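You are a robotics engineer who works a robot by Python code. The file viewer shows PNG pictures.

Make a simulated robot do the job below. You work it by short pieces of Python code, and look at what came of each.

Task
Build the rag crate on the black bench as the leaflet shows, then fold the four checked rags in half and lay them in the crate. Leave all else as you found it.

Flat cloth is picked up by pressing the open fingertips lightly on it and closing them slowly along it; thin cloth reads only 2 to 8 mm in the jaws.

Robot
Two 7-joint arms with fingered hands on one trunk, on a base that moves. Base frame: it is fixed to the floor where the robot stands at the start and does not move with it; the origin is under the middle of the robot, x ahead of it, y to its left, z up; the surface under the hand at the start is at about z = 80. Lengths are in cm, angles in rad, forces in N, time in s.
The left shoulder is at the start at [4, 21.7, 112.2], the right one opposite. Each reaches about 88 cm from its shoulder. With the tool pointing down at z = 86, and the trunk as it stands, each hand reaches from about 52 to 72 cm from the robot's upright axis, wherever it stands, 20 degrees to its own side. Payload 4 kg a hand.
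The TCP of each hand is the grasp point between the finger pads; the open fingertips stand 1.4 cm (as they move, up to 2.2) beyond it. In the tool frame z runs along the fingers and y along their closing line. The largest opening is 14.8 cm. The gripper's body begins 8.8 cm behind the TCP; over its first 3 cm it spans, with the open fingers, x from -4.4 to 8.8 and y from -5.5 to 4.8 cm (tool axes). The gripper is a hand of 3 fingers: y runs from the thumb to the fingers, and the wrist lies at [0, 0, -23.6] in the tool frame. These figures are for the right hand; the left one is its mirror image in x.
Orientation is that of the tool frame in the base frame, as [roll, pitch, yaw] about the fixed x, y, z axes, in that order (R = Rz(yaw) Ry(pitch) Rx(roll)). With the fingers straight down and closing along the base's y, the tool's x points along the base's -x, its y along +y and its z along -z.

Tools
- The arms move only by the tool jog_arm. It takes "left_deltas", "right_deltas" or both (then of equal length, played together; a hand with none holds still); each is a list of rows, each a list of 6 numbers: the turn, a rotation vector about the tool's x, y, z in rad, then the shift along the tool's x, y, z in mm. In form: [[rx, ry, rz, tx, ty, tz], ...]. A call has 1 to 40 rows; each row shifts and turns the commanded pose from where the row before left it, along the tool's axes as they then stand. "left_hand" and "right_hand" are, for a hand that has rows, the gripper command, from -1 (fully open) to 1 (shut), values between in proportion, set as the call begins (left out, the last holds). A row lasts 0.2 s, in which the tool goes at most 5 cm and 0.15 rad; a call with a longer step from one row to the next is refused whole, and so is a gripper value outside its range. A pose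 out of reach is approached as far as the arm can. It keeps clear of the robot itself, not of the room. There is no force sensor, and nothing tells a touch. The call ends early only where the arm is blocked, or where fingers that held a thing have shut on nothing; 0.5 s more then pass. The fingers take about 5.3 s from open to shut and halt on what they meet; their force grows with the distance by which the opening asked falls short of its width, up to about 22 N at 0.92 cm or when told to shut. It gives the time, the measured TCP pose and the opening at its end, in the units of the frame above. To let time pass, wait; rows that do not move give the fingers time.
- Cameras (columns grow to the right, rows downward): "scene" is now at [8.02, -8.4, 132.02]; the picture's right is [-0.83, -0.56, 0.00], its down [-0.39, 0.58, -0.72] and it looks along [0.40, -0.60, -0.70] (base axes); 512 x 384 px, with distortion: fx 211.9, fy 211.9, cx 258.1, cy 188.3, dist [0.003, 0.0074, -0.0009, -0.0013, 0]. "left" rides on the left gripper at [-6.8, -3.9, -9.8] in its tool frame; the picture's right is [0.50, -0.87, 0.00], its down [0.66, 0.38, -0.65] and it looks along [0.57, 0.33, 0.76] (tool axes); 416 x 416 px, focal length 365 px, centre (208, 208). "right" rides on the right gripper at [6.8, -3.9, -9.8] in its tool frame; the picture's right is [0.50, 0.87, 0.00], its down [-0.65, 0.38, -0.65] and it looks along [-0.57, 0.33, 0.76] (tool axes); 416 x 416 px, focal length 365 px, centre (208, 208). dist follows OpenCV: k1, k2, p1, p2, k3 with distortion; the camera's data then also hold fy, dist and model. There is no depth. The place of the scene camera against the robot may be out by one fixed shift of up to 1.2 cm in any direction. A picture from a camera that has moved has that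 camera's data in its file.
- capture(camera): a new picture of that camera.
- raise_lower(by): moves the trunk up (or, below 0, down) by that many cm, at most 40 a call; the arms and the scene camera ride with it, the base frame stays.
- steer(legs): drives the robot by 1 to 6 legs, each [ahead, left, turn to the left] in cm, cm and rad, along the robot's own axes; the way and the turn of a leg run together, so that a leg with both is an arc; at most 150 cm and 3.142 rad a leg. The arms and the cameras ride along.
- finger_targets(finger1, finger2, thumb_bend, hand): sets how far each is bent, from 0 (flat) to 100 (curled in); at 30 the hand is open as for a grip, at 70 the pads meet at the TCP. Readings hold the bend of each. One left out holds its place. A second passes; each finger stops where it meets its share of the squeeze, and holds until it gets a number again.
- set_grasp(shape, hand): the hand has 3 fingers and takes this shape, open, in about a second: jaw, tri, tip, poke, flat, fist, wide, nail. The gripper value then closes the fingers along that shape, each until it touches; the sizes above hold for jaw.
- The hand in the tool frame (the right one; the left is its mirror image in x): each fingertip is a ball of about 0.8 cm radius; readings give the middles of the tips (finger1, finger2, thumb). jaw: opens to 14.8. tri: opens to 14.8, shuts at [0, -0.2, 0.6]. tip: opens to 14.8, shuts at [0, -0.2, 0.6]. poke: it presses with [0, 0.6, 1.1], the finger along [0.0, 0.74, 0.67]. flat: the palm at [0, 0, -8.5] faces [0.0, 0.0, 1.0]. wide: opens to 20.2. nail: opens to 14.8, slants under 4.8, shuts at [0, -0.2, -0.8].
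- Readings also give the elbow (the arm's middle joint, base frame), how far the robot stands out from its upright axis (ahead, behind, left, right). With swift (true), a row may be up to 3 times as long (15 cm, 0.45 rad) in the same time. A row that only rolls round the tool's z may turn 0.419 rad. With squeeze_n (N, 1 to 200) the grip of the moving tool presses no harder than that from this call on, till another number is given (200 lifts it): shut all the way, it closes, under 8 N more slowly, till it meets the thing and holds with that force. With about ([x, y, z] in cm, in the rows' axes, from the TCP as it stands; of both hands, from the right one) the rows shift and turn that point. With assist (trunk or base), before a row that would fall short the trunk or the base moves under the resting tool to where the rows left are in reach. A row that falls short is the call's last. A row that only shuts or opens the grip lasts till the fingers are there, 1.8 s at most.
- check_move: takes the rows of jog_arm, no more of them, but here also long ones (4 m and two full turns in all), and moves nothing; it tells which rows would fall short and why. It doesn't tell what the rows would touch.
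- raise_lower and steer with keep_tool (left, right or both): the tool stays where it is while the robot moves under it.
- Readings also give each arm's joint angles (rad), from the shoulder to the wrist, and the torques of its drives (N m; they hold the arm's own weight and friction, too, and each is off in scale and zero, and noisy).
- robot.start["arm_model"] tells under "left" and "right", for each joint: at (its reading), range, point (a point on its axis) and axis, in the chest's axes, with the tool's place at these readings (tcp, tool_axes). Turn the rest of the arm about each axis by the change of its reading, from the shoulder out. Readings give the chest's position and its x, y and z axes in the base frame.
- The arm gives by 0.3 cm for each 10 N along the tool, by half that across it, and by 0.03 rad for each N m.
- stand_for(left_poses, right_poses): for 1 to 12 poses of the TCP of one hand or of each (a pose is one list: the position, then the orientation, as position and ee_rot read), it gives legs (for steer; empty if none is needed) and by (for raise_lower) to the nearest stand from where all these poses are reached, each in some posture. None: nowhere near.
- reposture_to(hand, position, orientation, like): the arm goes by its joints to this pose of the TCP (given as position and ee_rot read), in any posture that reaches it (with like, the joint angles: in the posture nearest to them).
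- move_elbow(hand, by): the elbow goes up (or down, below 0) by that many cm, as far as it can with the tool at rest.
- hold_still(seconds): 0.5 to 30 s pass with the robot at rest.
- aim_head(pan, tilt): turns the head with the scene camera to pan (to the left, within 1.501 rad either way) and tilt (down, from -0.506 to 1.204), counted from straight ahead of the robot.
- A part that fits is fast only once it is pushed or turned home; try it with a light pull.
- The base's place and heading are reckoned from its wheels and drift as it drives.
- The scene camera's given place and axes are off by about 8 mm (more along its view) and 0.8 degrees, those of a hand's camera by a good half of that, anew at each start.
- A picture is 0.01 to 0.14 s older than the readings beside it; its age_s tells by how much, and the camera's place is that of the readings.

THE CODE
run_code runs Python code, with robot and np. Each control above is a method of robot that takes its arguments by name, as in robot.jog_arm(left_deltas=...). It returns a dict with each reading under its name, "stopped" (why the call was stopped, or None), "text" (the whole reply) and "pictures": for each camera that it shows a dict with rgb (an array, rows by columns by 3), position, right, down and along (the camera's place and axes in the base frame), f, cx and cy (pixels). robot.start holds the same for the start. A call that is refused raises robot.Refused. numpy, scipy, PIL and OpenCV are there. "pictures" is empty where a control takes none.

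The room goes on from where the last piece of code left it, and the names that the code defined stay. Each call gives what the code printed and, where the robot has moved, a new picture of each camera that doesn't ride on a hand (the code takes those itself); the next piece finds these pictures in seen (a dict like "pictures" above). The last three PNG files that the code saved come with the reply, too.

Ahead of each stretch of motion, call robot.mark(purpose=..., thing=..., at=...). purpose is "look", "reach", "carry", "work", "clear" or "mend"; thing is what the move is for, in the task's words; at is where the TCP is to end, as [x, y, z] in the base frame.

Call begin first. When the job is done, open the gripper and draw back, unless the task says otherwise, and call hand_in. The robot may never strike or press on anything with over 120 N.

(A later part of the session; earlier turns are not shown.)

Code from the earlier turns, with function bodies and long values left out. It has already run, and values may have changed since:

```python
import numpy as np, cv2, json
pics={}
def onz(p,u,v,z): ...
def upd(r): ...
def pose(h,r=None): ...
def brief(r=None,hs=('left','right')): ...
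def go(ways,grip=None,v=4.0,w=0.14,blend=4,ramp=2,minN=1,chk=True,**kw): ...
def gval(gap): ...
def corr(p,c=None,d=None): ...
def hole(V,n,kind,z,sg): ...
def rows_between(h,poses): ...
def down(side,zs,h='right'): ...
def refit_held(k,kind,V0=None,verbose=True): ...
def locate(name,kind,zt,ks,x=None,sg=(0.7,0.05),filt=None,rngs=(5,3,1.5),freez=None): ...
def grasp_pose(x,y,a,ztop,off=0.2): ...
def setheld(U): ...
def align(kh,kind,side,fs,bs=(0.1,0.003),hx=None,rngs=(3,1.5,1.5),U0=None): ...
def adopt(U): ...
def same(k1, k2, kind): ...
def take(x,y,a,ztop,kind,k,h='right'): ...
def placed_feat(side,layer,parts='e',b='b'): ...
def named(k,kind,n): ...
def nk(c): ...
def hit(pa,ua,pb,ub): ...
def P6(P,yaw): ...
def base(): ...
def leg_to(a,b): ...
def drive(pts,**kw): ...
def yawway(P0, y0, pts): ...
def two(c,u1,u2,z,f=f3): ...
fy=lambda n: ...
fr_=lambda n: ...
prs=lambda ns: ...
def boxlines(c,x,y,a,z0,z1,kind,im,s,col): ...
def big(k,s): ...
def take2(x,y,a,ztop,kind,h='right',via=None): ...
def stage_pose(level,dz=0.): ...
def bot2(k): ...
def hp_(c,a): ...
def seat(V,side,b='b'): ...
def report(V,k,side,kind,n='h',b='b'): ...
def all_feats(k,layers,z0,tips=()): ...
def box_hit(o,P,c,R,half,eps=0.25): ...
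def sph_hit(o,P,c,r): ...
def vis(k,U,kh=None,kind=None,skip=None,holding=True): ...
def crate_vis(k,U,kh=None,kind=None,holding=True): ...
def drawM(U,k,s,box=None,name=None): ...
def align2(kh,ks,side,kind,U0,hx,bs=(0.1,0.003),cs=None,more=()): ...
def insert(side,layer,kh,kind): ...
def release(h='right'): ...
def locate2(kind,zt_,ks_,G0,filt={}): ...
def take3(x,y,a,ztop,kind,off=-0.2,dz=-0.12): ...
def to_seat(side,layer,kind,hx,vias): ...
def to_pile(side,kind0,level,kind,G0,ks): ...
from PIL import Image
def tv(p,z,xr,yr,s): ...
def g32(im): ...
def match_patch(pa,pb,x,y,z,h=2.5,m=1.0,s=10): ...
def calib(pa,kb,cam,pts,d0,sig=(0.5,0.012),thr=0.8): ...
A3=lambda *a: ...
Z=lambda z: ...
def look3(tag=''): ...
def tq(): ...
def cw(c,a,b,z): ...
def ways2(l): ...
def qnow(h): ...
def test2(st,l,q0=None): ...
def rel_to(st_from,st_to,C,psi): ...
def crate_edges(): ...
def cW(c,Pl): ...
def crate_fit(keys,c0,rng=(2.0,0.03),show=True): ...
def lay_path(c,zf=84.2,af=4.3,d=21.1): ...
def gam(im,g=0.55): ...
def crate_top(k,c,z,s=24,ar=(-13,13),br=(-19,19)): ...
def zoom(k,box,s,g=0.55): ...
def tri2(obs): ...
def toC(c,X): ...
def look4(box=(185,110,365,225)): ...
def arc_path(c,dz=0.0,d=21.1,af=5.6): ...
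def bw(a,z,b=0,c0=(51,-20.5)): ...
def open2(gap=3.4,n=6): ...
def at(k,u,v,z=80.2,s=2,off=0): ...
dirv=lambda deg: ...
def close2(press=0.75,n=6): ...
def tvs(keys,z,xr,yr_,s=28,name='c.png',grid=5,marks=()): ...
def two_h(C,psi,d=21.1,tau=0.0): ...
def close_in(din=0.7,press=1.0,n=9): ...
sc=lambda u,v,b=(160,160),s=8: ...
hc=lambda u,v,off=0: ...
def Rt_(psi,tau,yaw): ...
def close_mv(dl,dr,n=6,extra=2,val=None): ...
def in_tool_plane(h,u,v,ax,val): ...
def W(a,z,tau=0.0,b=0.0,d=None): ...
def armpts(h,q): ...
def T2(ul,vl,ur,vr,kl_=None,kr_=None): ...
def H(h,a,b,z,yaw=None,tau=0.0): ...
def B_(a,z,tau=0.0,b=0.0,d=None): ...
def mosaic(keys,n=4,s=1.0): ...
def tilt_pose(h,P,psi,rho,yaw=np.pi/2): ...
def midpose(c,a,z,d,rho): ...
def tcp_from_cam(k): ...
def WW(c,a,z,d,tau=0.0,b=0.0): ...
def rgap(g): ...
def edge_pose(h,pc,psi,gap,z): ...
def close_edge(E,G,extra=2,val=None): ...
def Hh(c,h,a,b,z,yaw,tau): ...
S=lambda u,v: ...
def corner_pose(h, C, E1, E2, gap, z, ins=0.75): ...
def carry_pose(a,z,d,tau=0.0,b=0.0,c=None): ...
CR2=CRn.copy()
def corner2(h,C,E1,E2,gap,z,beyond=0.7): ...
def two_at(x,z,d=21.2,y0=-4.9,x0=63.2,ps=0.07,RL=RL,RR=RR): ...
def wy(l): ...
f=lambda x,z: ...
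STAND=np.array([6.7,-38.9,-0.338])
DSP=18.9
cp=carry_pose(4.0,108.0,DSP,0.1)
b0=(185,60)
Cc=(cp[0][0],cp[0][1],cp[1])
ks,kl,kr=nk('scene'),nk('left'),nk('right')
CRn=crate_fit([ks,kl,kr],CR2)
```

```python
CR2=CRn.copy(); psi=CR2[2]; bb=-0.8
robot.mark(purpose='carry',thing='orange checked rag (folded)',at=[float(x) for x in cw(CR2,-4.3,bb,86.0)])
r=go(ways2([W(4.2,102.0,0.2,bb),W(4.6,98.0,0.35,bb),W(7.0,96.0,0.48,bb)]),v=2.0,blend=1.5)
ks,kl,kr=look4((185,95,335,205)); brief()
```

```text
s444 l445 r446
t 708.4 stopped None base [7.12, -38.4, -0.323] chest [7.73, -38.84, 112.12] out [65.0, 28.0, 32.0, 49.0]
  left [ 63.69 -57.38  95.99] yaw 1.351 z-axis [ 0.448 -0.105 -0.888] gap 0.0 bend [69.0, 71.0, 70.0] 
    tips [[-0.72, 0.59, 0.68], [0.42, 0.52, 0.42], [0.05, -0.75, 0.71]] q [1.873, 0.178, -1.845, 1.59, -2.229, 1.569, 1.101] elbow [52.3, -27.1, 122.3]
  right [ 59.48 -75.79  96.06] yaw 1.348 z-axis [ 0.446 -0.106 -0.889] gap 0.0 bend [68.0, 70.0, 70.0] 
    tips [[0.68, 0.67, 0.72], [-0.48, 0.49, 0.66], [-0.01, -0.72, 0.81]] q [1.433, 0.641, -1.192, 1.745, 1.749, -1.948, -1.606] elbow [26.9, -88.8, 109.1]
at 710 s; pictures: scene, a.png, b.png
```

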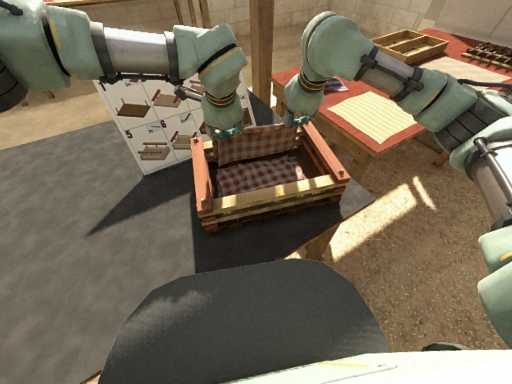

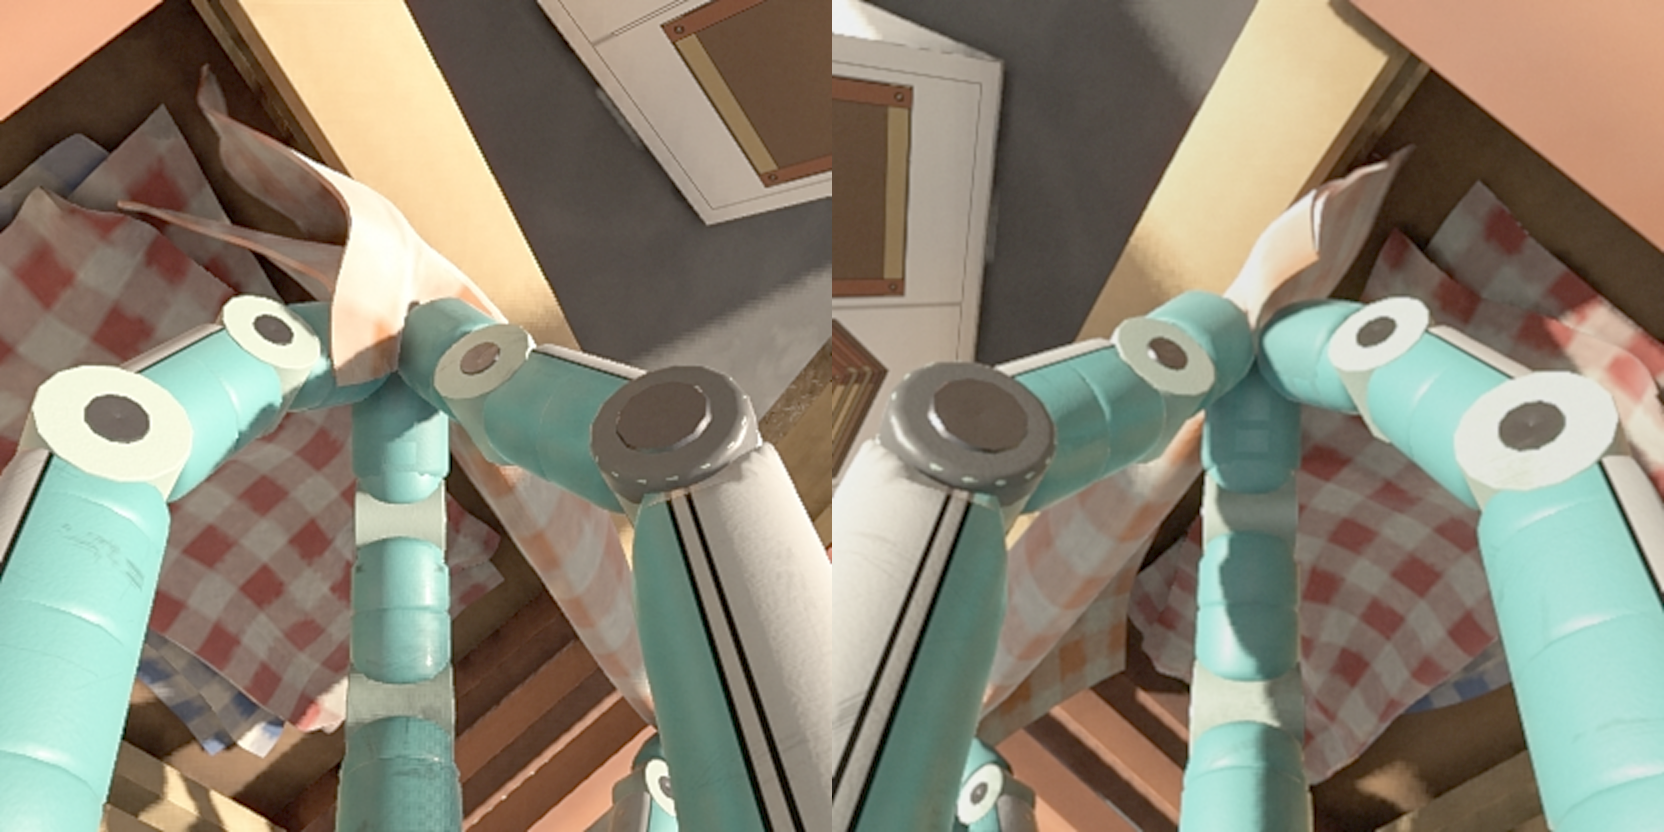

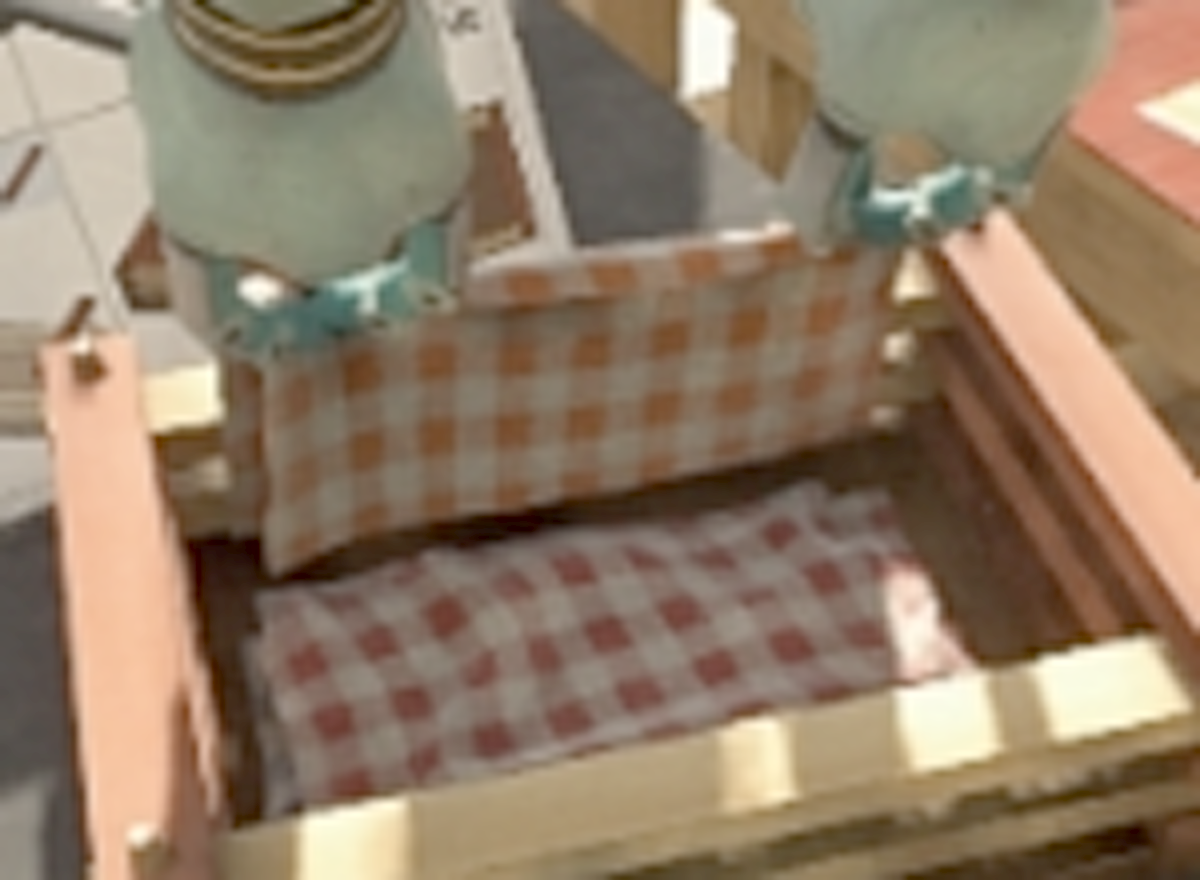

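```python
r=go(ways2([W(5.4,94.2,0.48,bb),W(2.0,92.0,0.48,bb)]),v=1.2,blend=1.5)
ks,kl,kr=look4((185,95,335,205))
b0=(185,95)
```

```text
s447 l448 r449
at 716 s; pictures: scene, a.png, b.png
```

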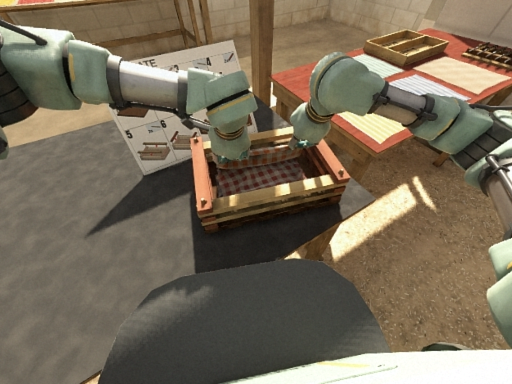

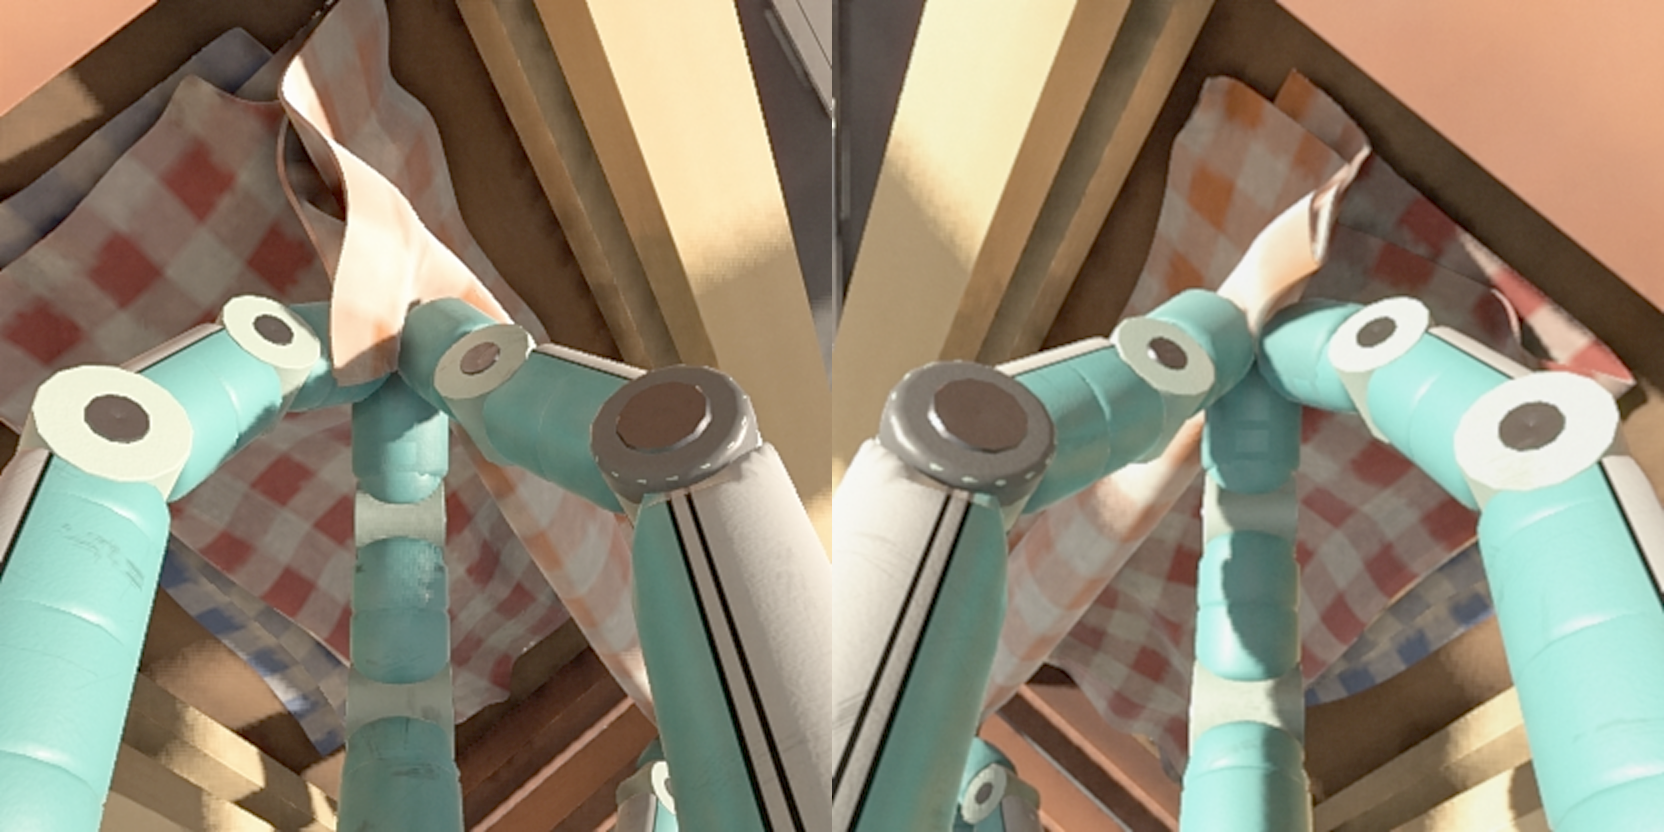

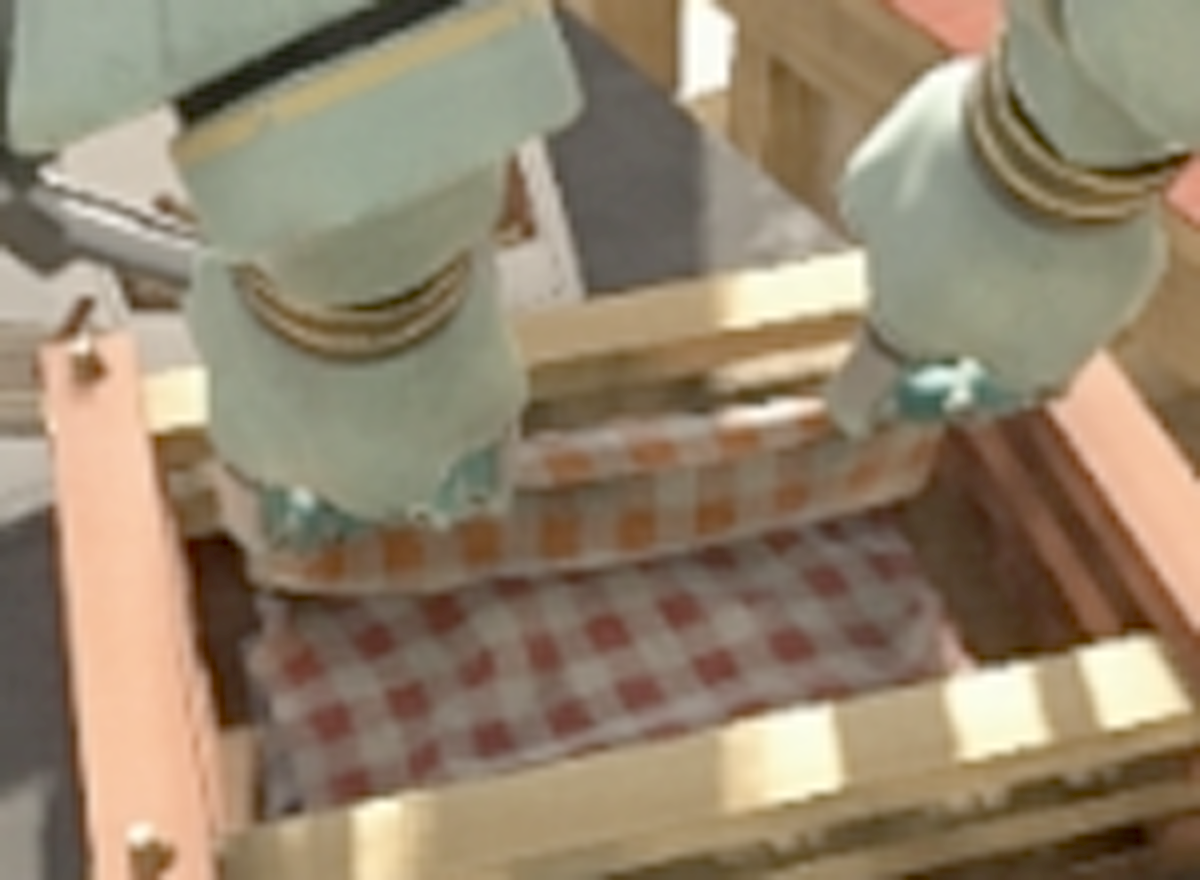

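```python
r=go(ways2([W(-1.5,89.3,0.36,bb),W(-4.3,85.8,0.18,bb)]),v=1.2,blend=1.5)
ks,kl,kr=look4((185,110,335,215)); brief()
```

```text
s450 l451 r452
t 721.7 stopped None base [7.12, -38.4, -0.323] chest [7.7, -38.85, 112.13] out [55.0, 28.0, 32.0, 52.0]
  left [ 52.7  -55.04  85.78] yaw 1.344 z-axis [ 0.174 -0.042 -0.984] gap 0.0 bend [69.0, 71.0, 70.0] 
    tips [[-0.72, 0.83, 0.54], [0.42, 0.52, 0.42], [0.09, -0.65, 0.64]] q [1.695, 0.188, -1.827, 1.77, -2.157, 1.593, 1.229] elbow [53.6, -27.2, 116.0]
  right [ 48.45 -73.46  85.79] yaw 1.346 z-axis [ 0.176 -0.042 -0.984] gap 0.0 bend [68.0, 70.0, 70.0] 
    tips [[0.68, 0.67, 0.72], [-0.49, 0.53, 0.63], [-0.01, -0.72, 0.81]] q [1.321, 0.747, -1.319, 1.953, 1.92, -1.988, -1.431] elbow [23.4, -90.8, 105.8]
at 723 s; pictures: scene, a.png, b.png
```

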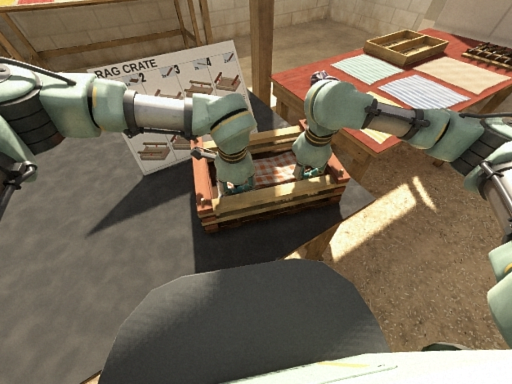

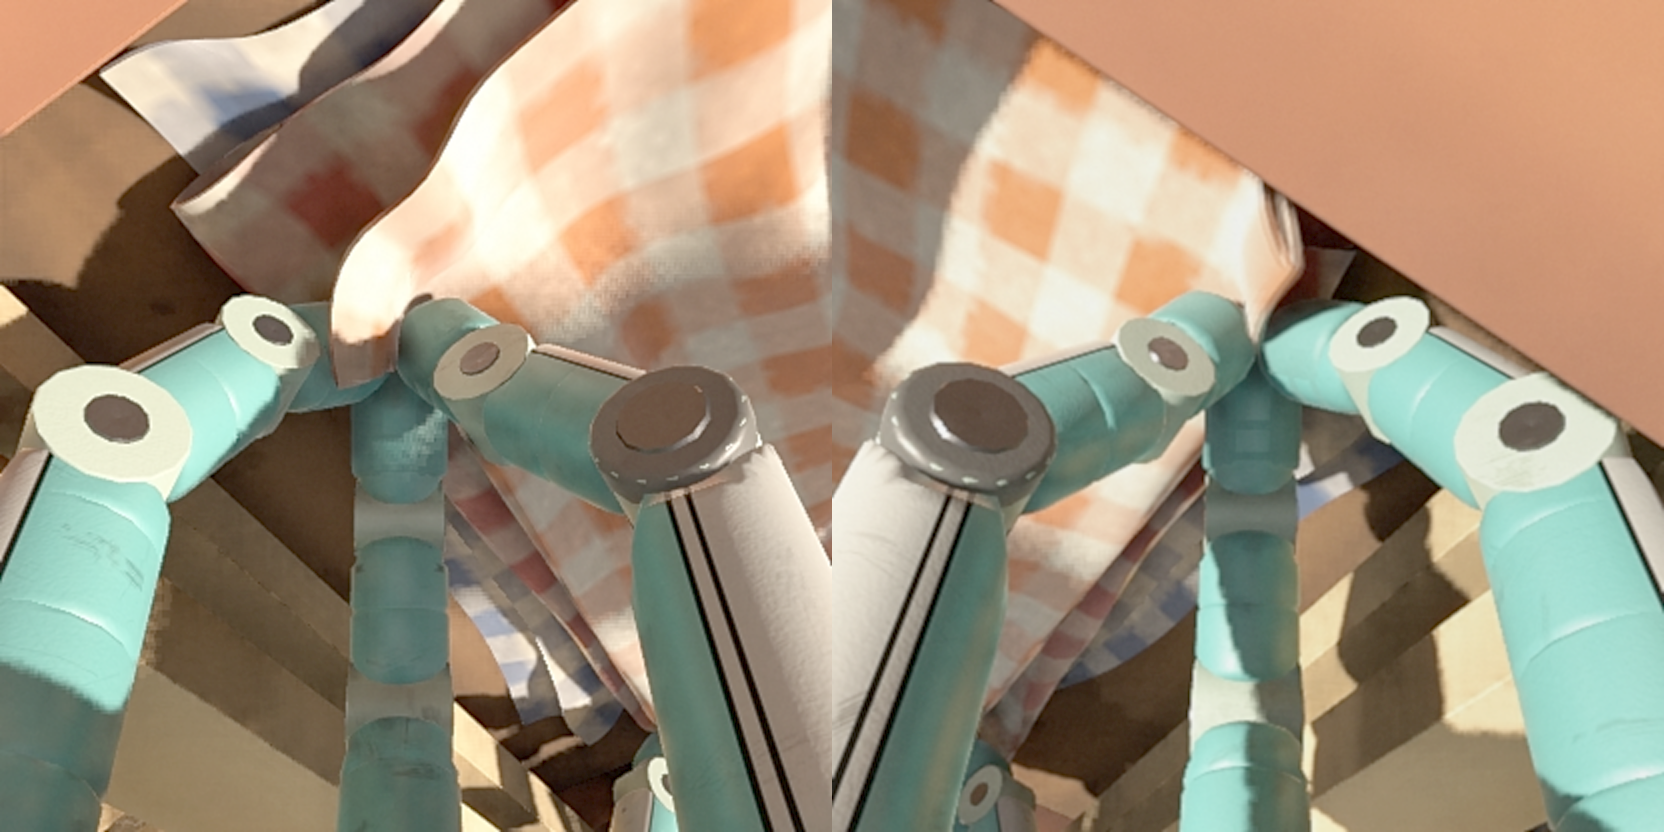

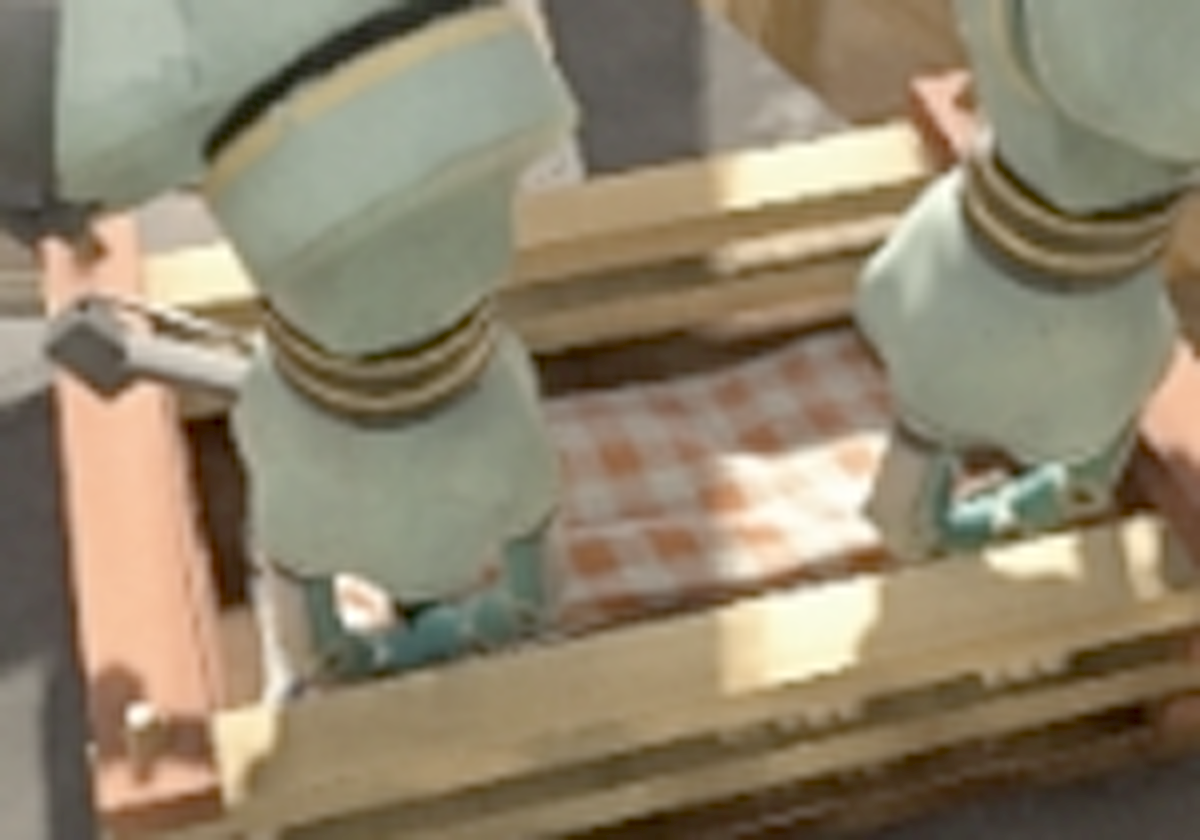

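```python
robot.mark(purpose='clear',thing='orange checked rag (folded)',at=[float(x) for x in cw(CR2,1.0,bb,100.0)])
r=upd(robot.jog_arm(left_deltas=[[0]*6]*4,right_deltas=[[0]*6]*4,left_hand=gval(2.4),right_hand=gval(2.4)))
r=go(ways2([W(-4.4,88.0,0.12,bb,d=19.3),W(-3.8,90.5,0.12,bb,d=19.3)]),v=1.5,blend=2)
ks,kl,kr=look4((185,110,335,215)); brief()
```

```text
s453 l454 r455
t 727.2 stopped None base [7.12, -38.41, -0.323] chest [7.7, -38.86, 112.13] out [57.0, 28.0, 32.0, 51.0]
  left [ 53.18 -55.09  90.53] yaw 1.343 z-axis [ 0.121 -0.026 -0.992] gap 2.52 bend [63.0, 64.0, 63.0] 
    tips [[-1.8, 0.95, 0.67], [1.79, 0.97, 0.56], [0.01, -2.09, 0.58]] q [1.773, 0.195, -1.777, 1.705, -2.025, 1.658, 1.096] elbow [53.2, -26.8, 118.89]
  right [ 48.91 -74.02  90.51] yaw 1.351 z-axis [ 0.118 -0.022 -0.993] gap 2.38 bend [63.0, 64.0, 63.0] 
    tips [[1.78, 1.01, 0.6], [-1.78, 1.08, 0.62], [0.0, -2.01, 0.63]] q [1.459, 0.733, -1.344, 1.871, 2.124, -2.058, -1.442] elbow [24.4, -90.7, 109.6]
at 727 s; pictures: scene, a.png, b.png
```

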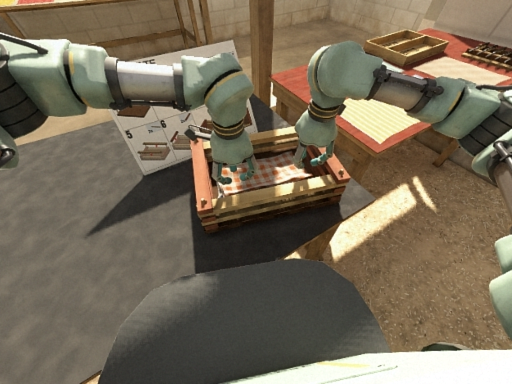

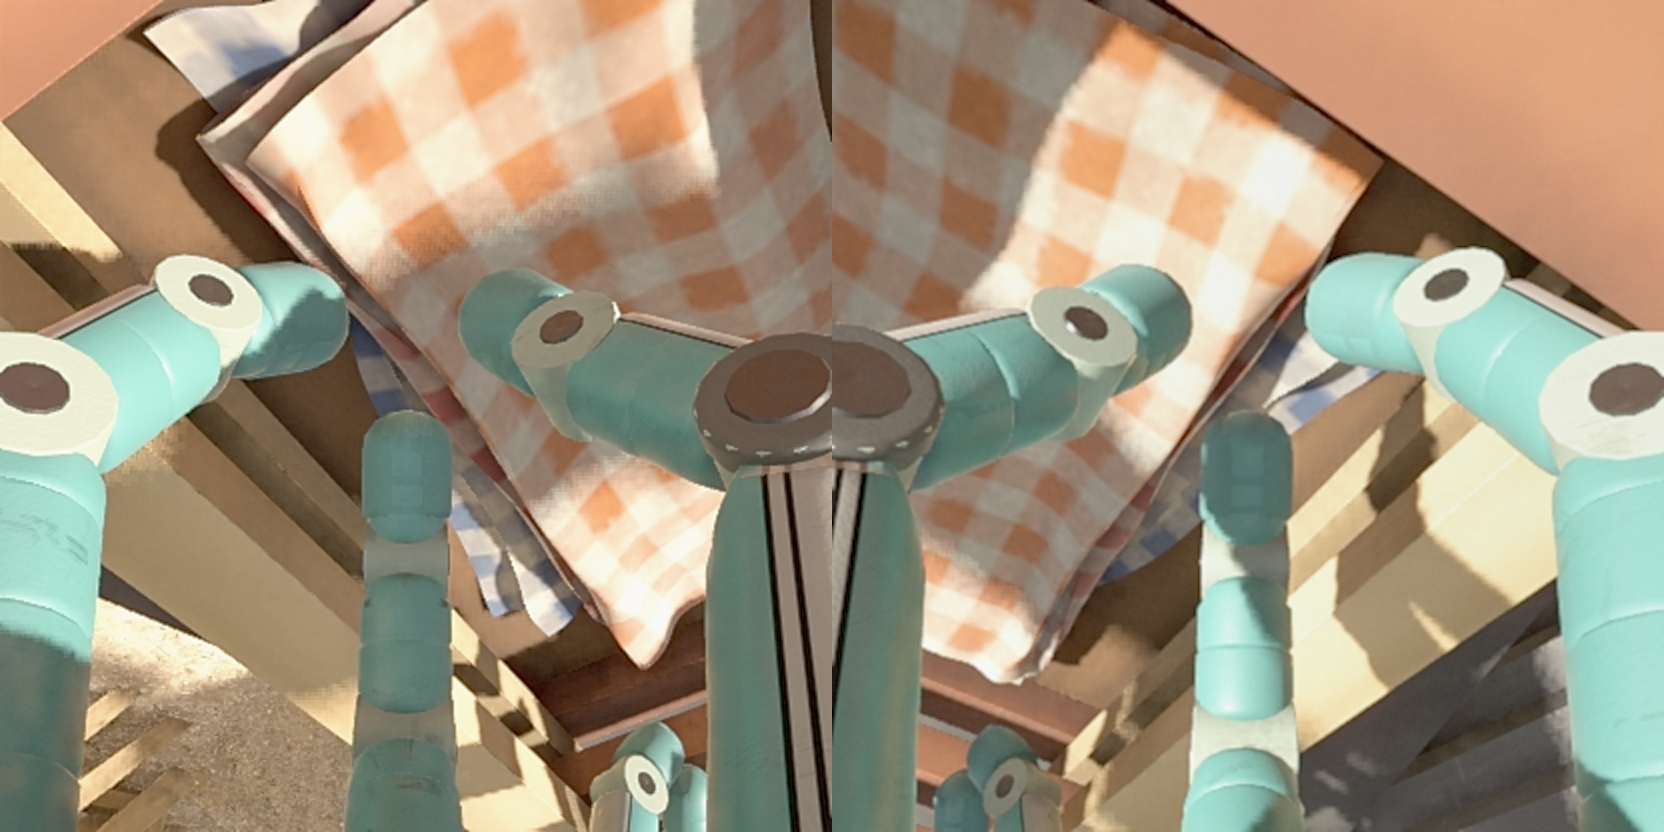

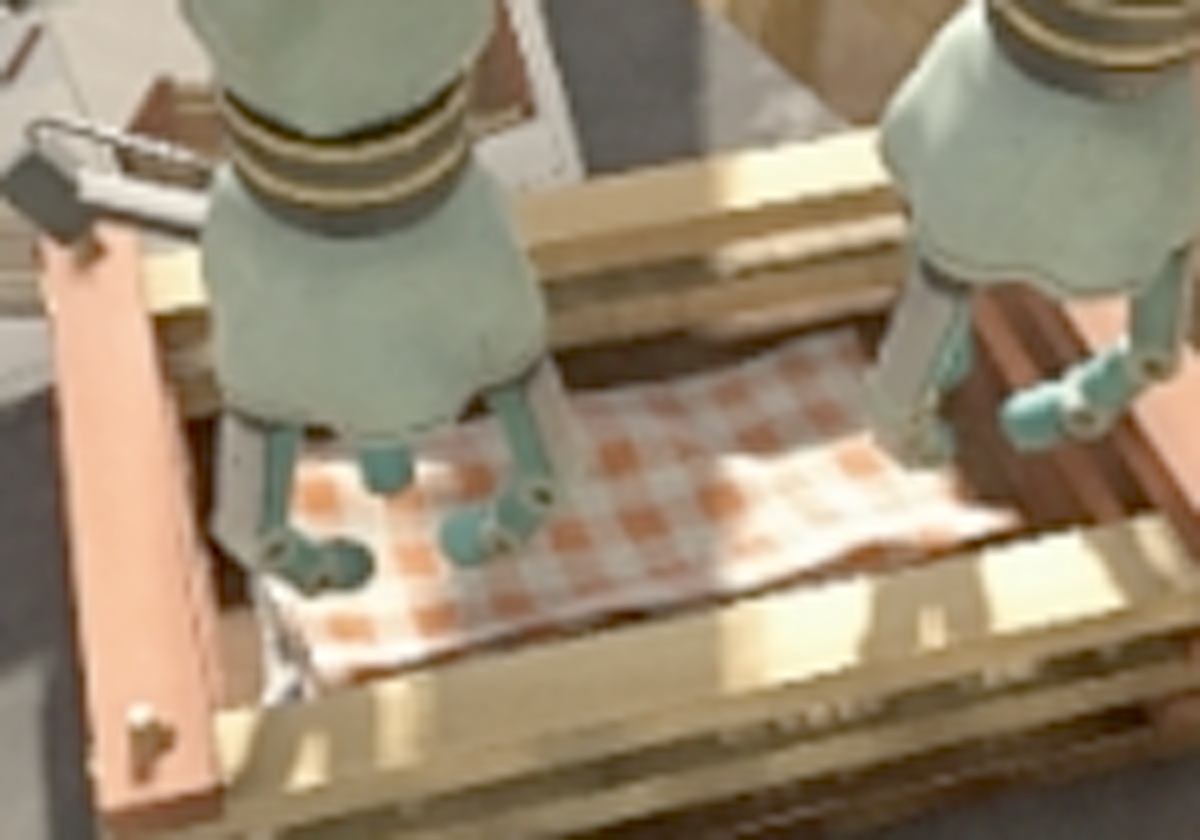

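```python
r=go(ways2([W(-0.5,96.0,0.15,bb,d=20.0),W(3.0,100.0,0.2,bb,d=21.0)]),v=2.5,blend=2)
ks,kl,kr=look4((185,110,335,215)); brief()
Image.fromarray(np.hstack([crate_top(k,CR2,83.5,16) for k in (ks,kl,kr)])).save('c.png')
```

```text
s456 l457 r458
t 729.1 stopped None base [7.12, -38.4, -0.323] chest [7.73, -38.84, 112.13] out [63.0, 28.0, 32.0, 48.0]
  left [ 60.07 -55.55  99.97] yaw 1.351 z-axis [ 0.188 -0.042 -0.981] gap 2.52 bend [63.0, 64.0, 63.0] 
    tips [[-1.8, 0.95, 0.67], [1.79, 0.97, 0.56], [0.01, -2.09, 0.58]] q [1.934, 0.19, -1.768, 1.463, -1.93, 1.738, 0.815] elbow [51.7, -26.6, 124.6]
  right [ 55.42 -76.11 100.01] yaw 1.344 z-axis [ 0.186 -0.041 -0.982] gap 2.42 bend [63.0, 64.0, 63.0] 
    tips [[1.78, 1.01, 0.6], [-1.78, 1.08, 0.62], [0.0, -2.01, 0.63]] q [1.644, 0.627, -1.318, 1.581, 2.232, -2.155, -1.553] elbow [27.5, -88.4, 115.3]
at 729 s; pictures: scene, a.png, b.png, c.png
```

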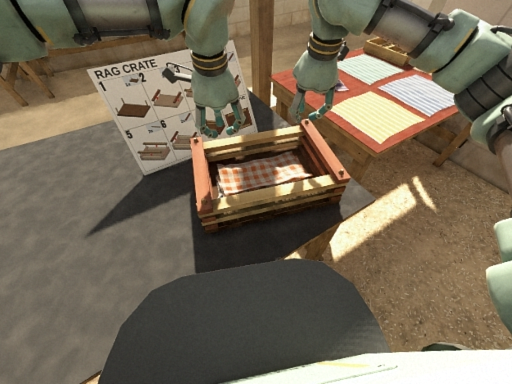

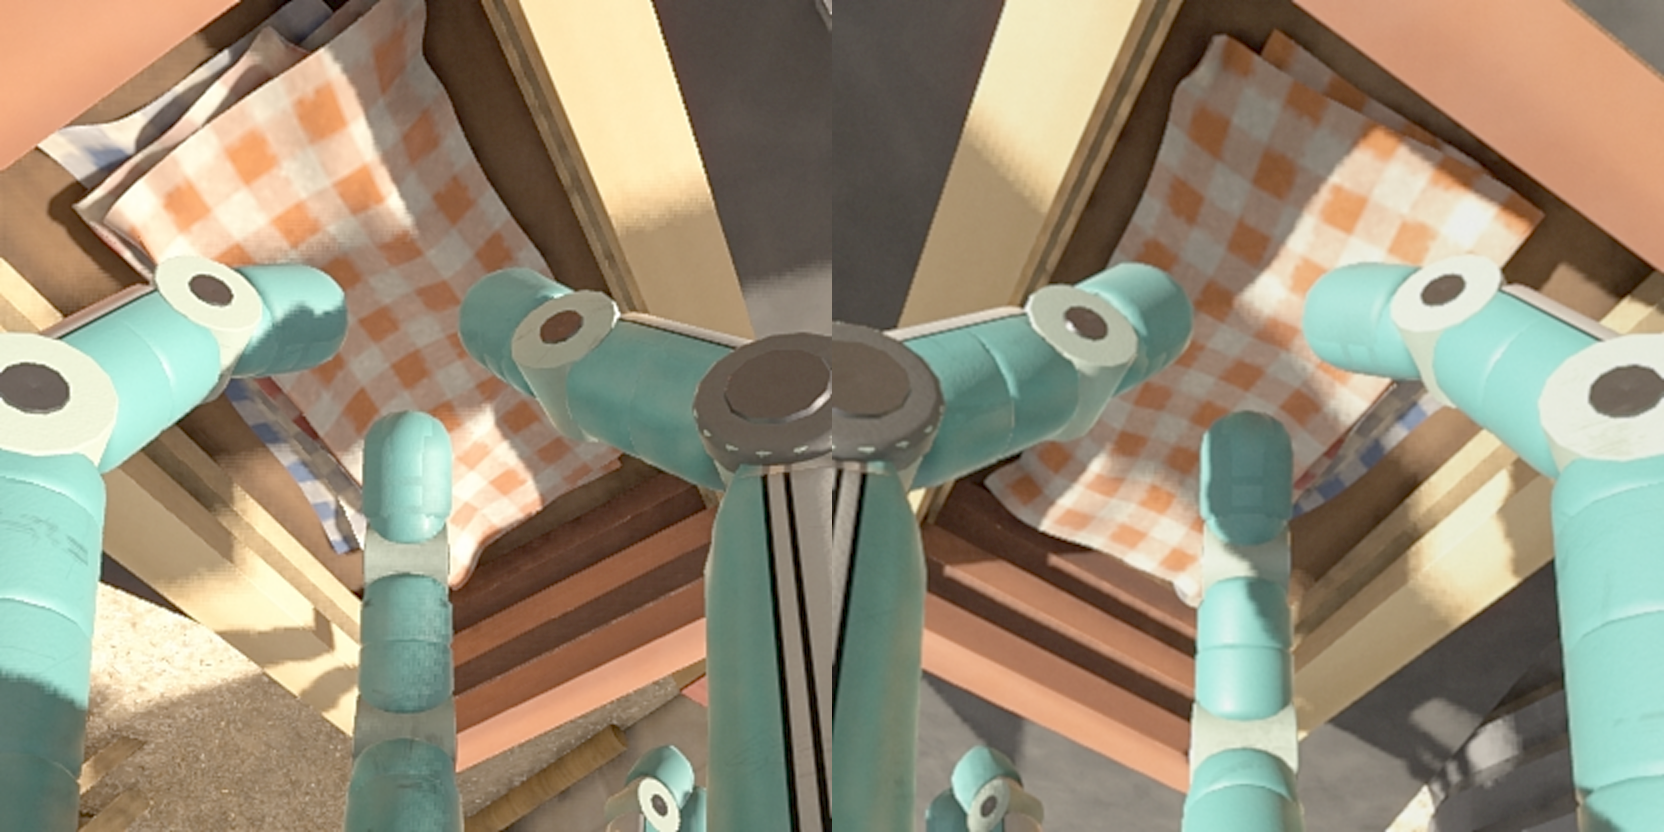

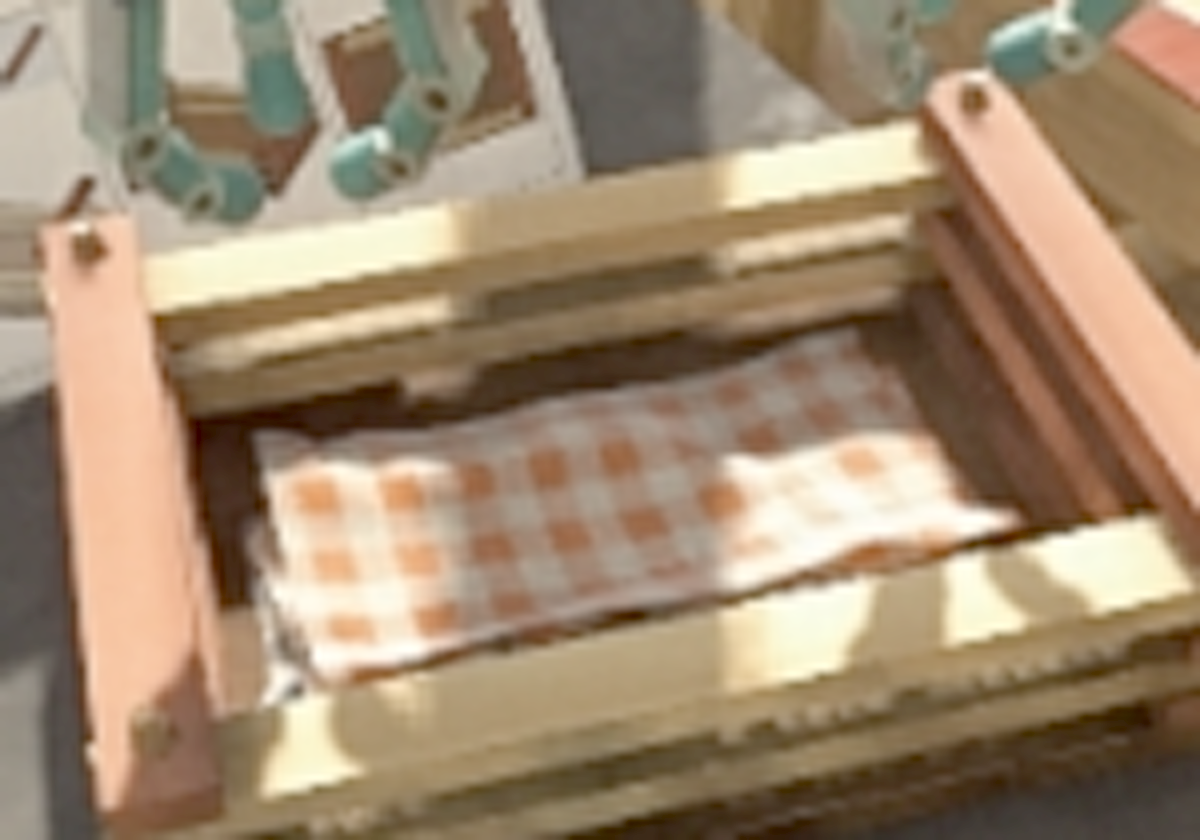

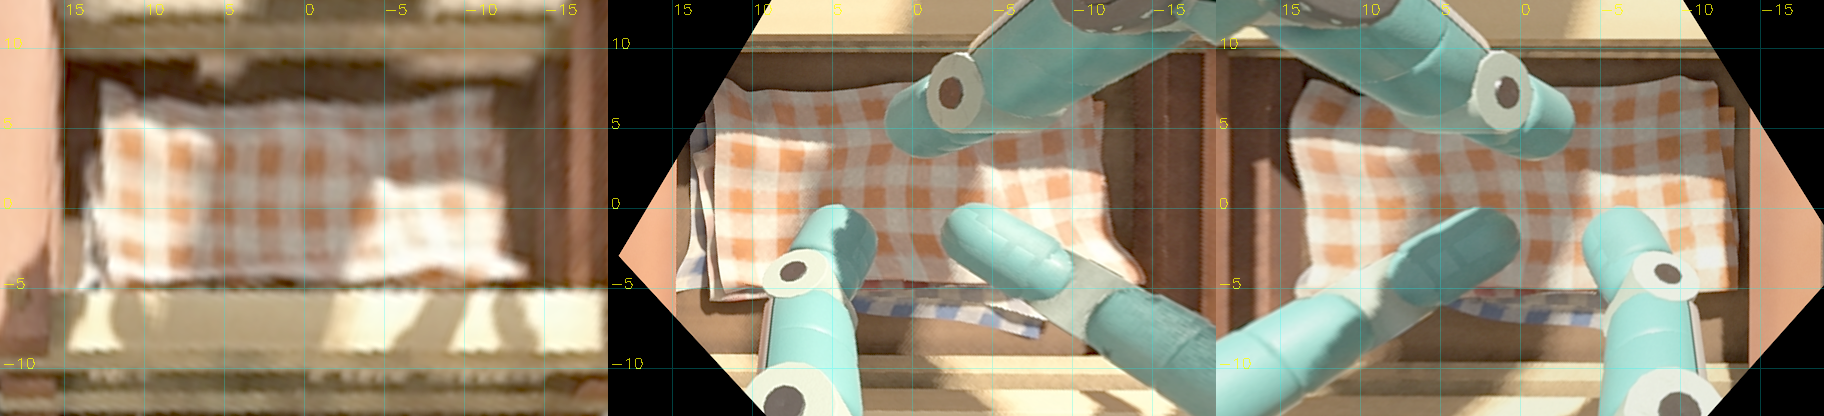

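```python
robot.mark(purpose='reach',thing='green checked rag',at=[62.5,37.5,86.0])
r=drive([(4.8,-10.0,0.0),(4.8,27.0,0.0)])
brief(); ks,kl,kr=look3(); tvs([ks,kl,kr],80.2,(52,96),(4,48),s=14)
```

```text
[[-6.886 27.778  0.323]
 [ 0.    37.     0.   ]]
t 737.4 stopped stopped in leg 2: the robot was blocked (the scanner: something stands in the base's way); the commanded pose is now the measured one base [4.78, 23.17, 0.008] chest [5.64, 23.38, 112.13] out [63.0, 28.0, 32.0, 48.0]
  left [60.55 24.98 99.97] yaw 1.690 z-axis [ 0.193  0.023 -0.981] gap 2.52 bend [63.0, 64.0, 63.0] 
    tips [[-1.8, 0.95, 0.67], [1.79, 0.97, 0.56], [0.01, -2.09, 0.58]] q [1.932, 0.19, -1.768, 1.464, -1.932, 1.737, 0.819] elbow [43.0, 49.6, 124.6]
  right [62.98  4.06 99.99] yaw 1.683 z-axis [ 0.191  0.023 -0.981] gap 2.42 bend [63.0, 64.0, 63.0] 
    tips [[1.78, 1.01, 0.6], [-1.78, 1.08, 0.62], [0.0, -2.01, 0.63]] q [1.644, 0.627, -1.318, 1.583, 2.231, -2.155, -1.553] elbow [40.7, -16.8, 115.2]
s459 l460 r461
at 737 s; pictures: scene, a.png, b.png, c.png
```

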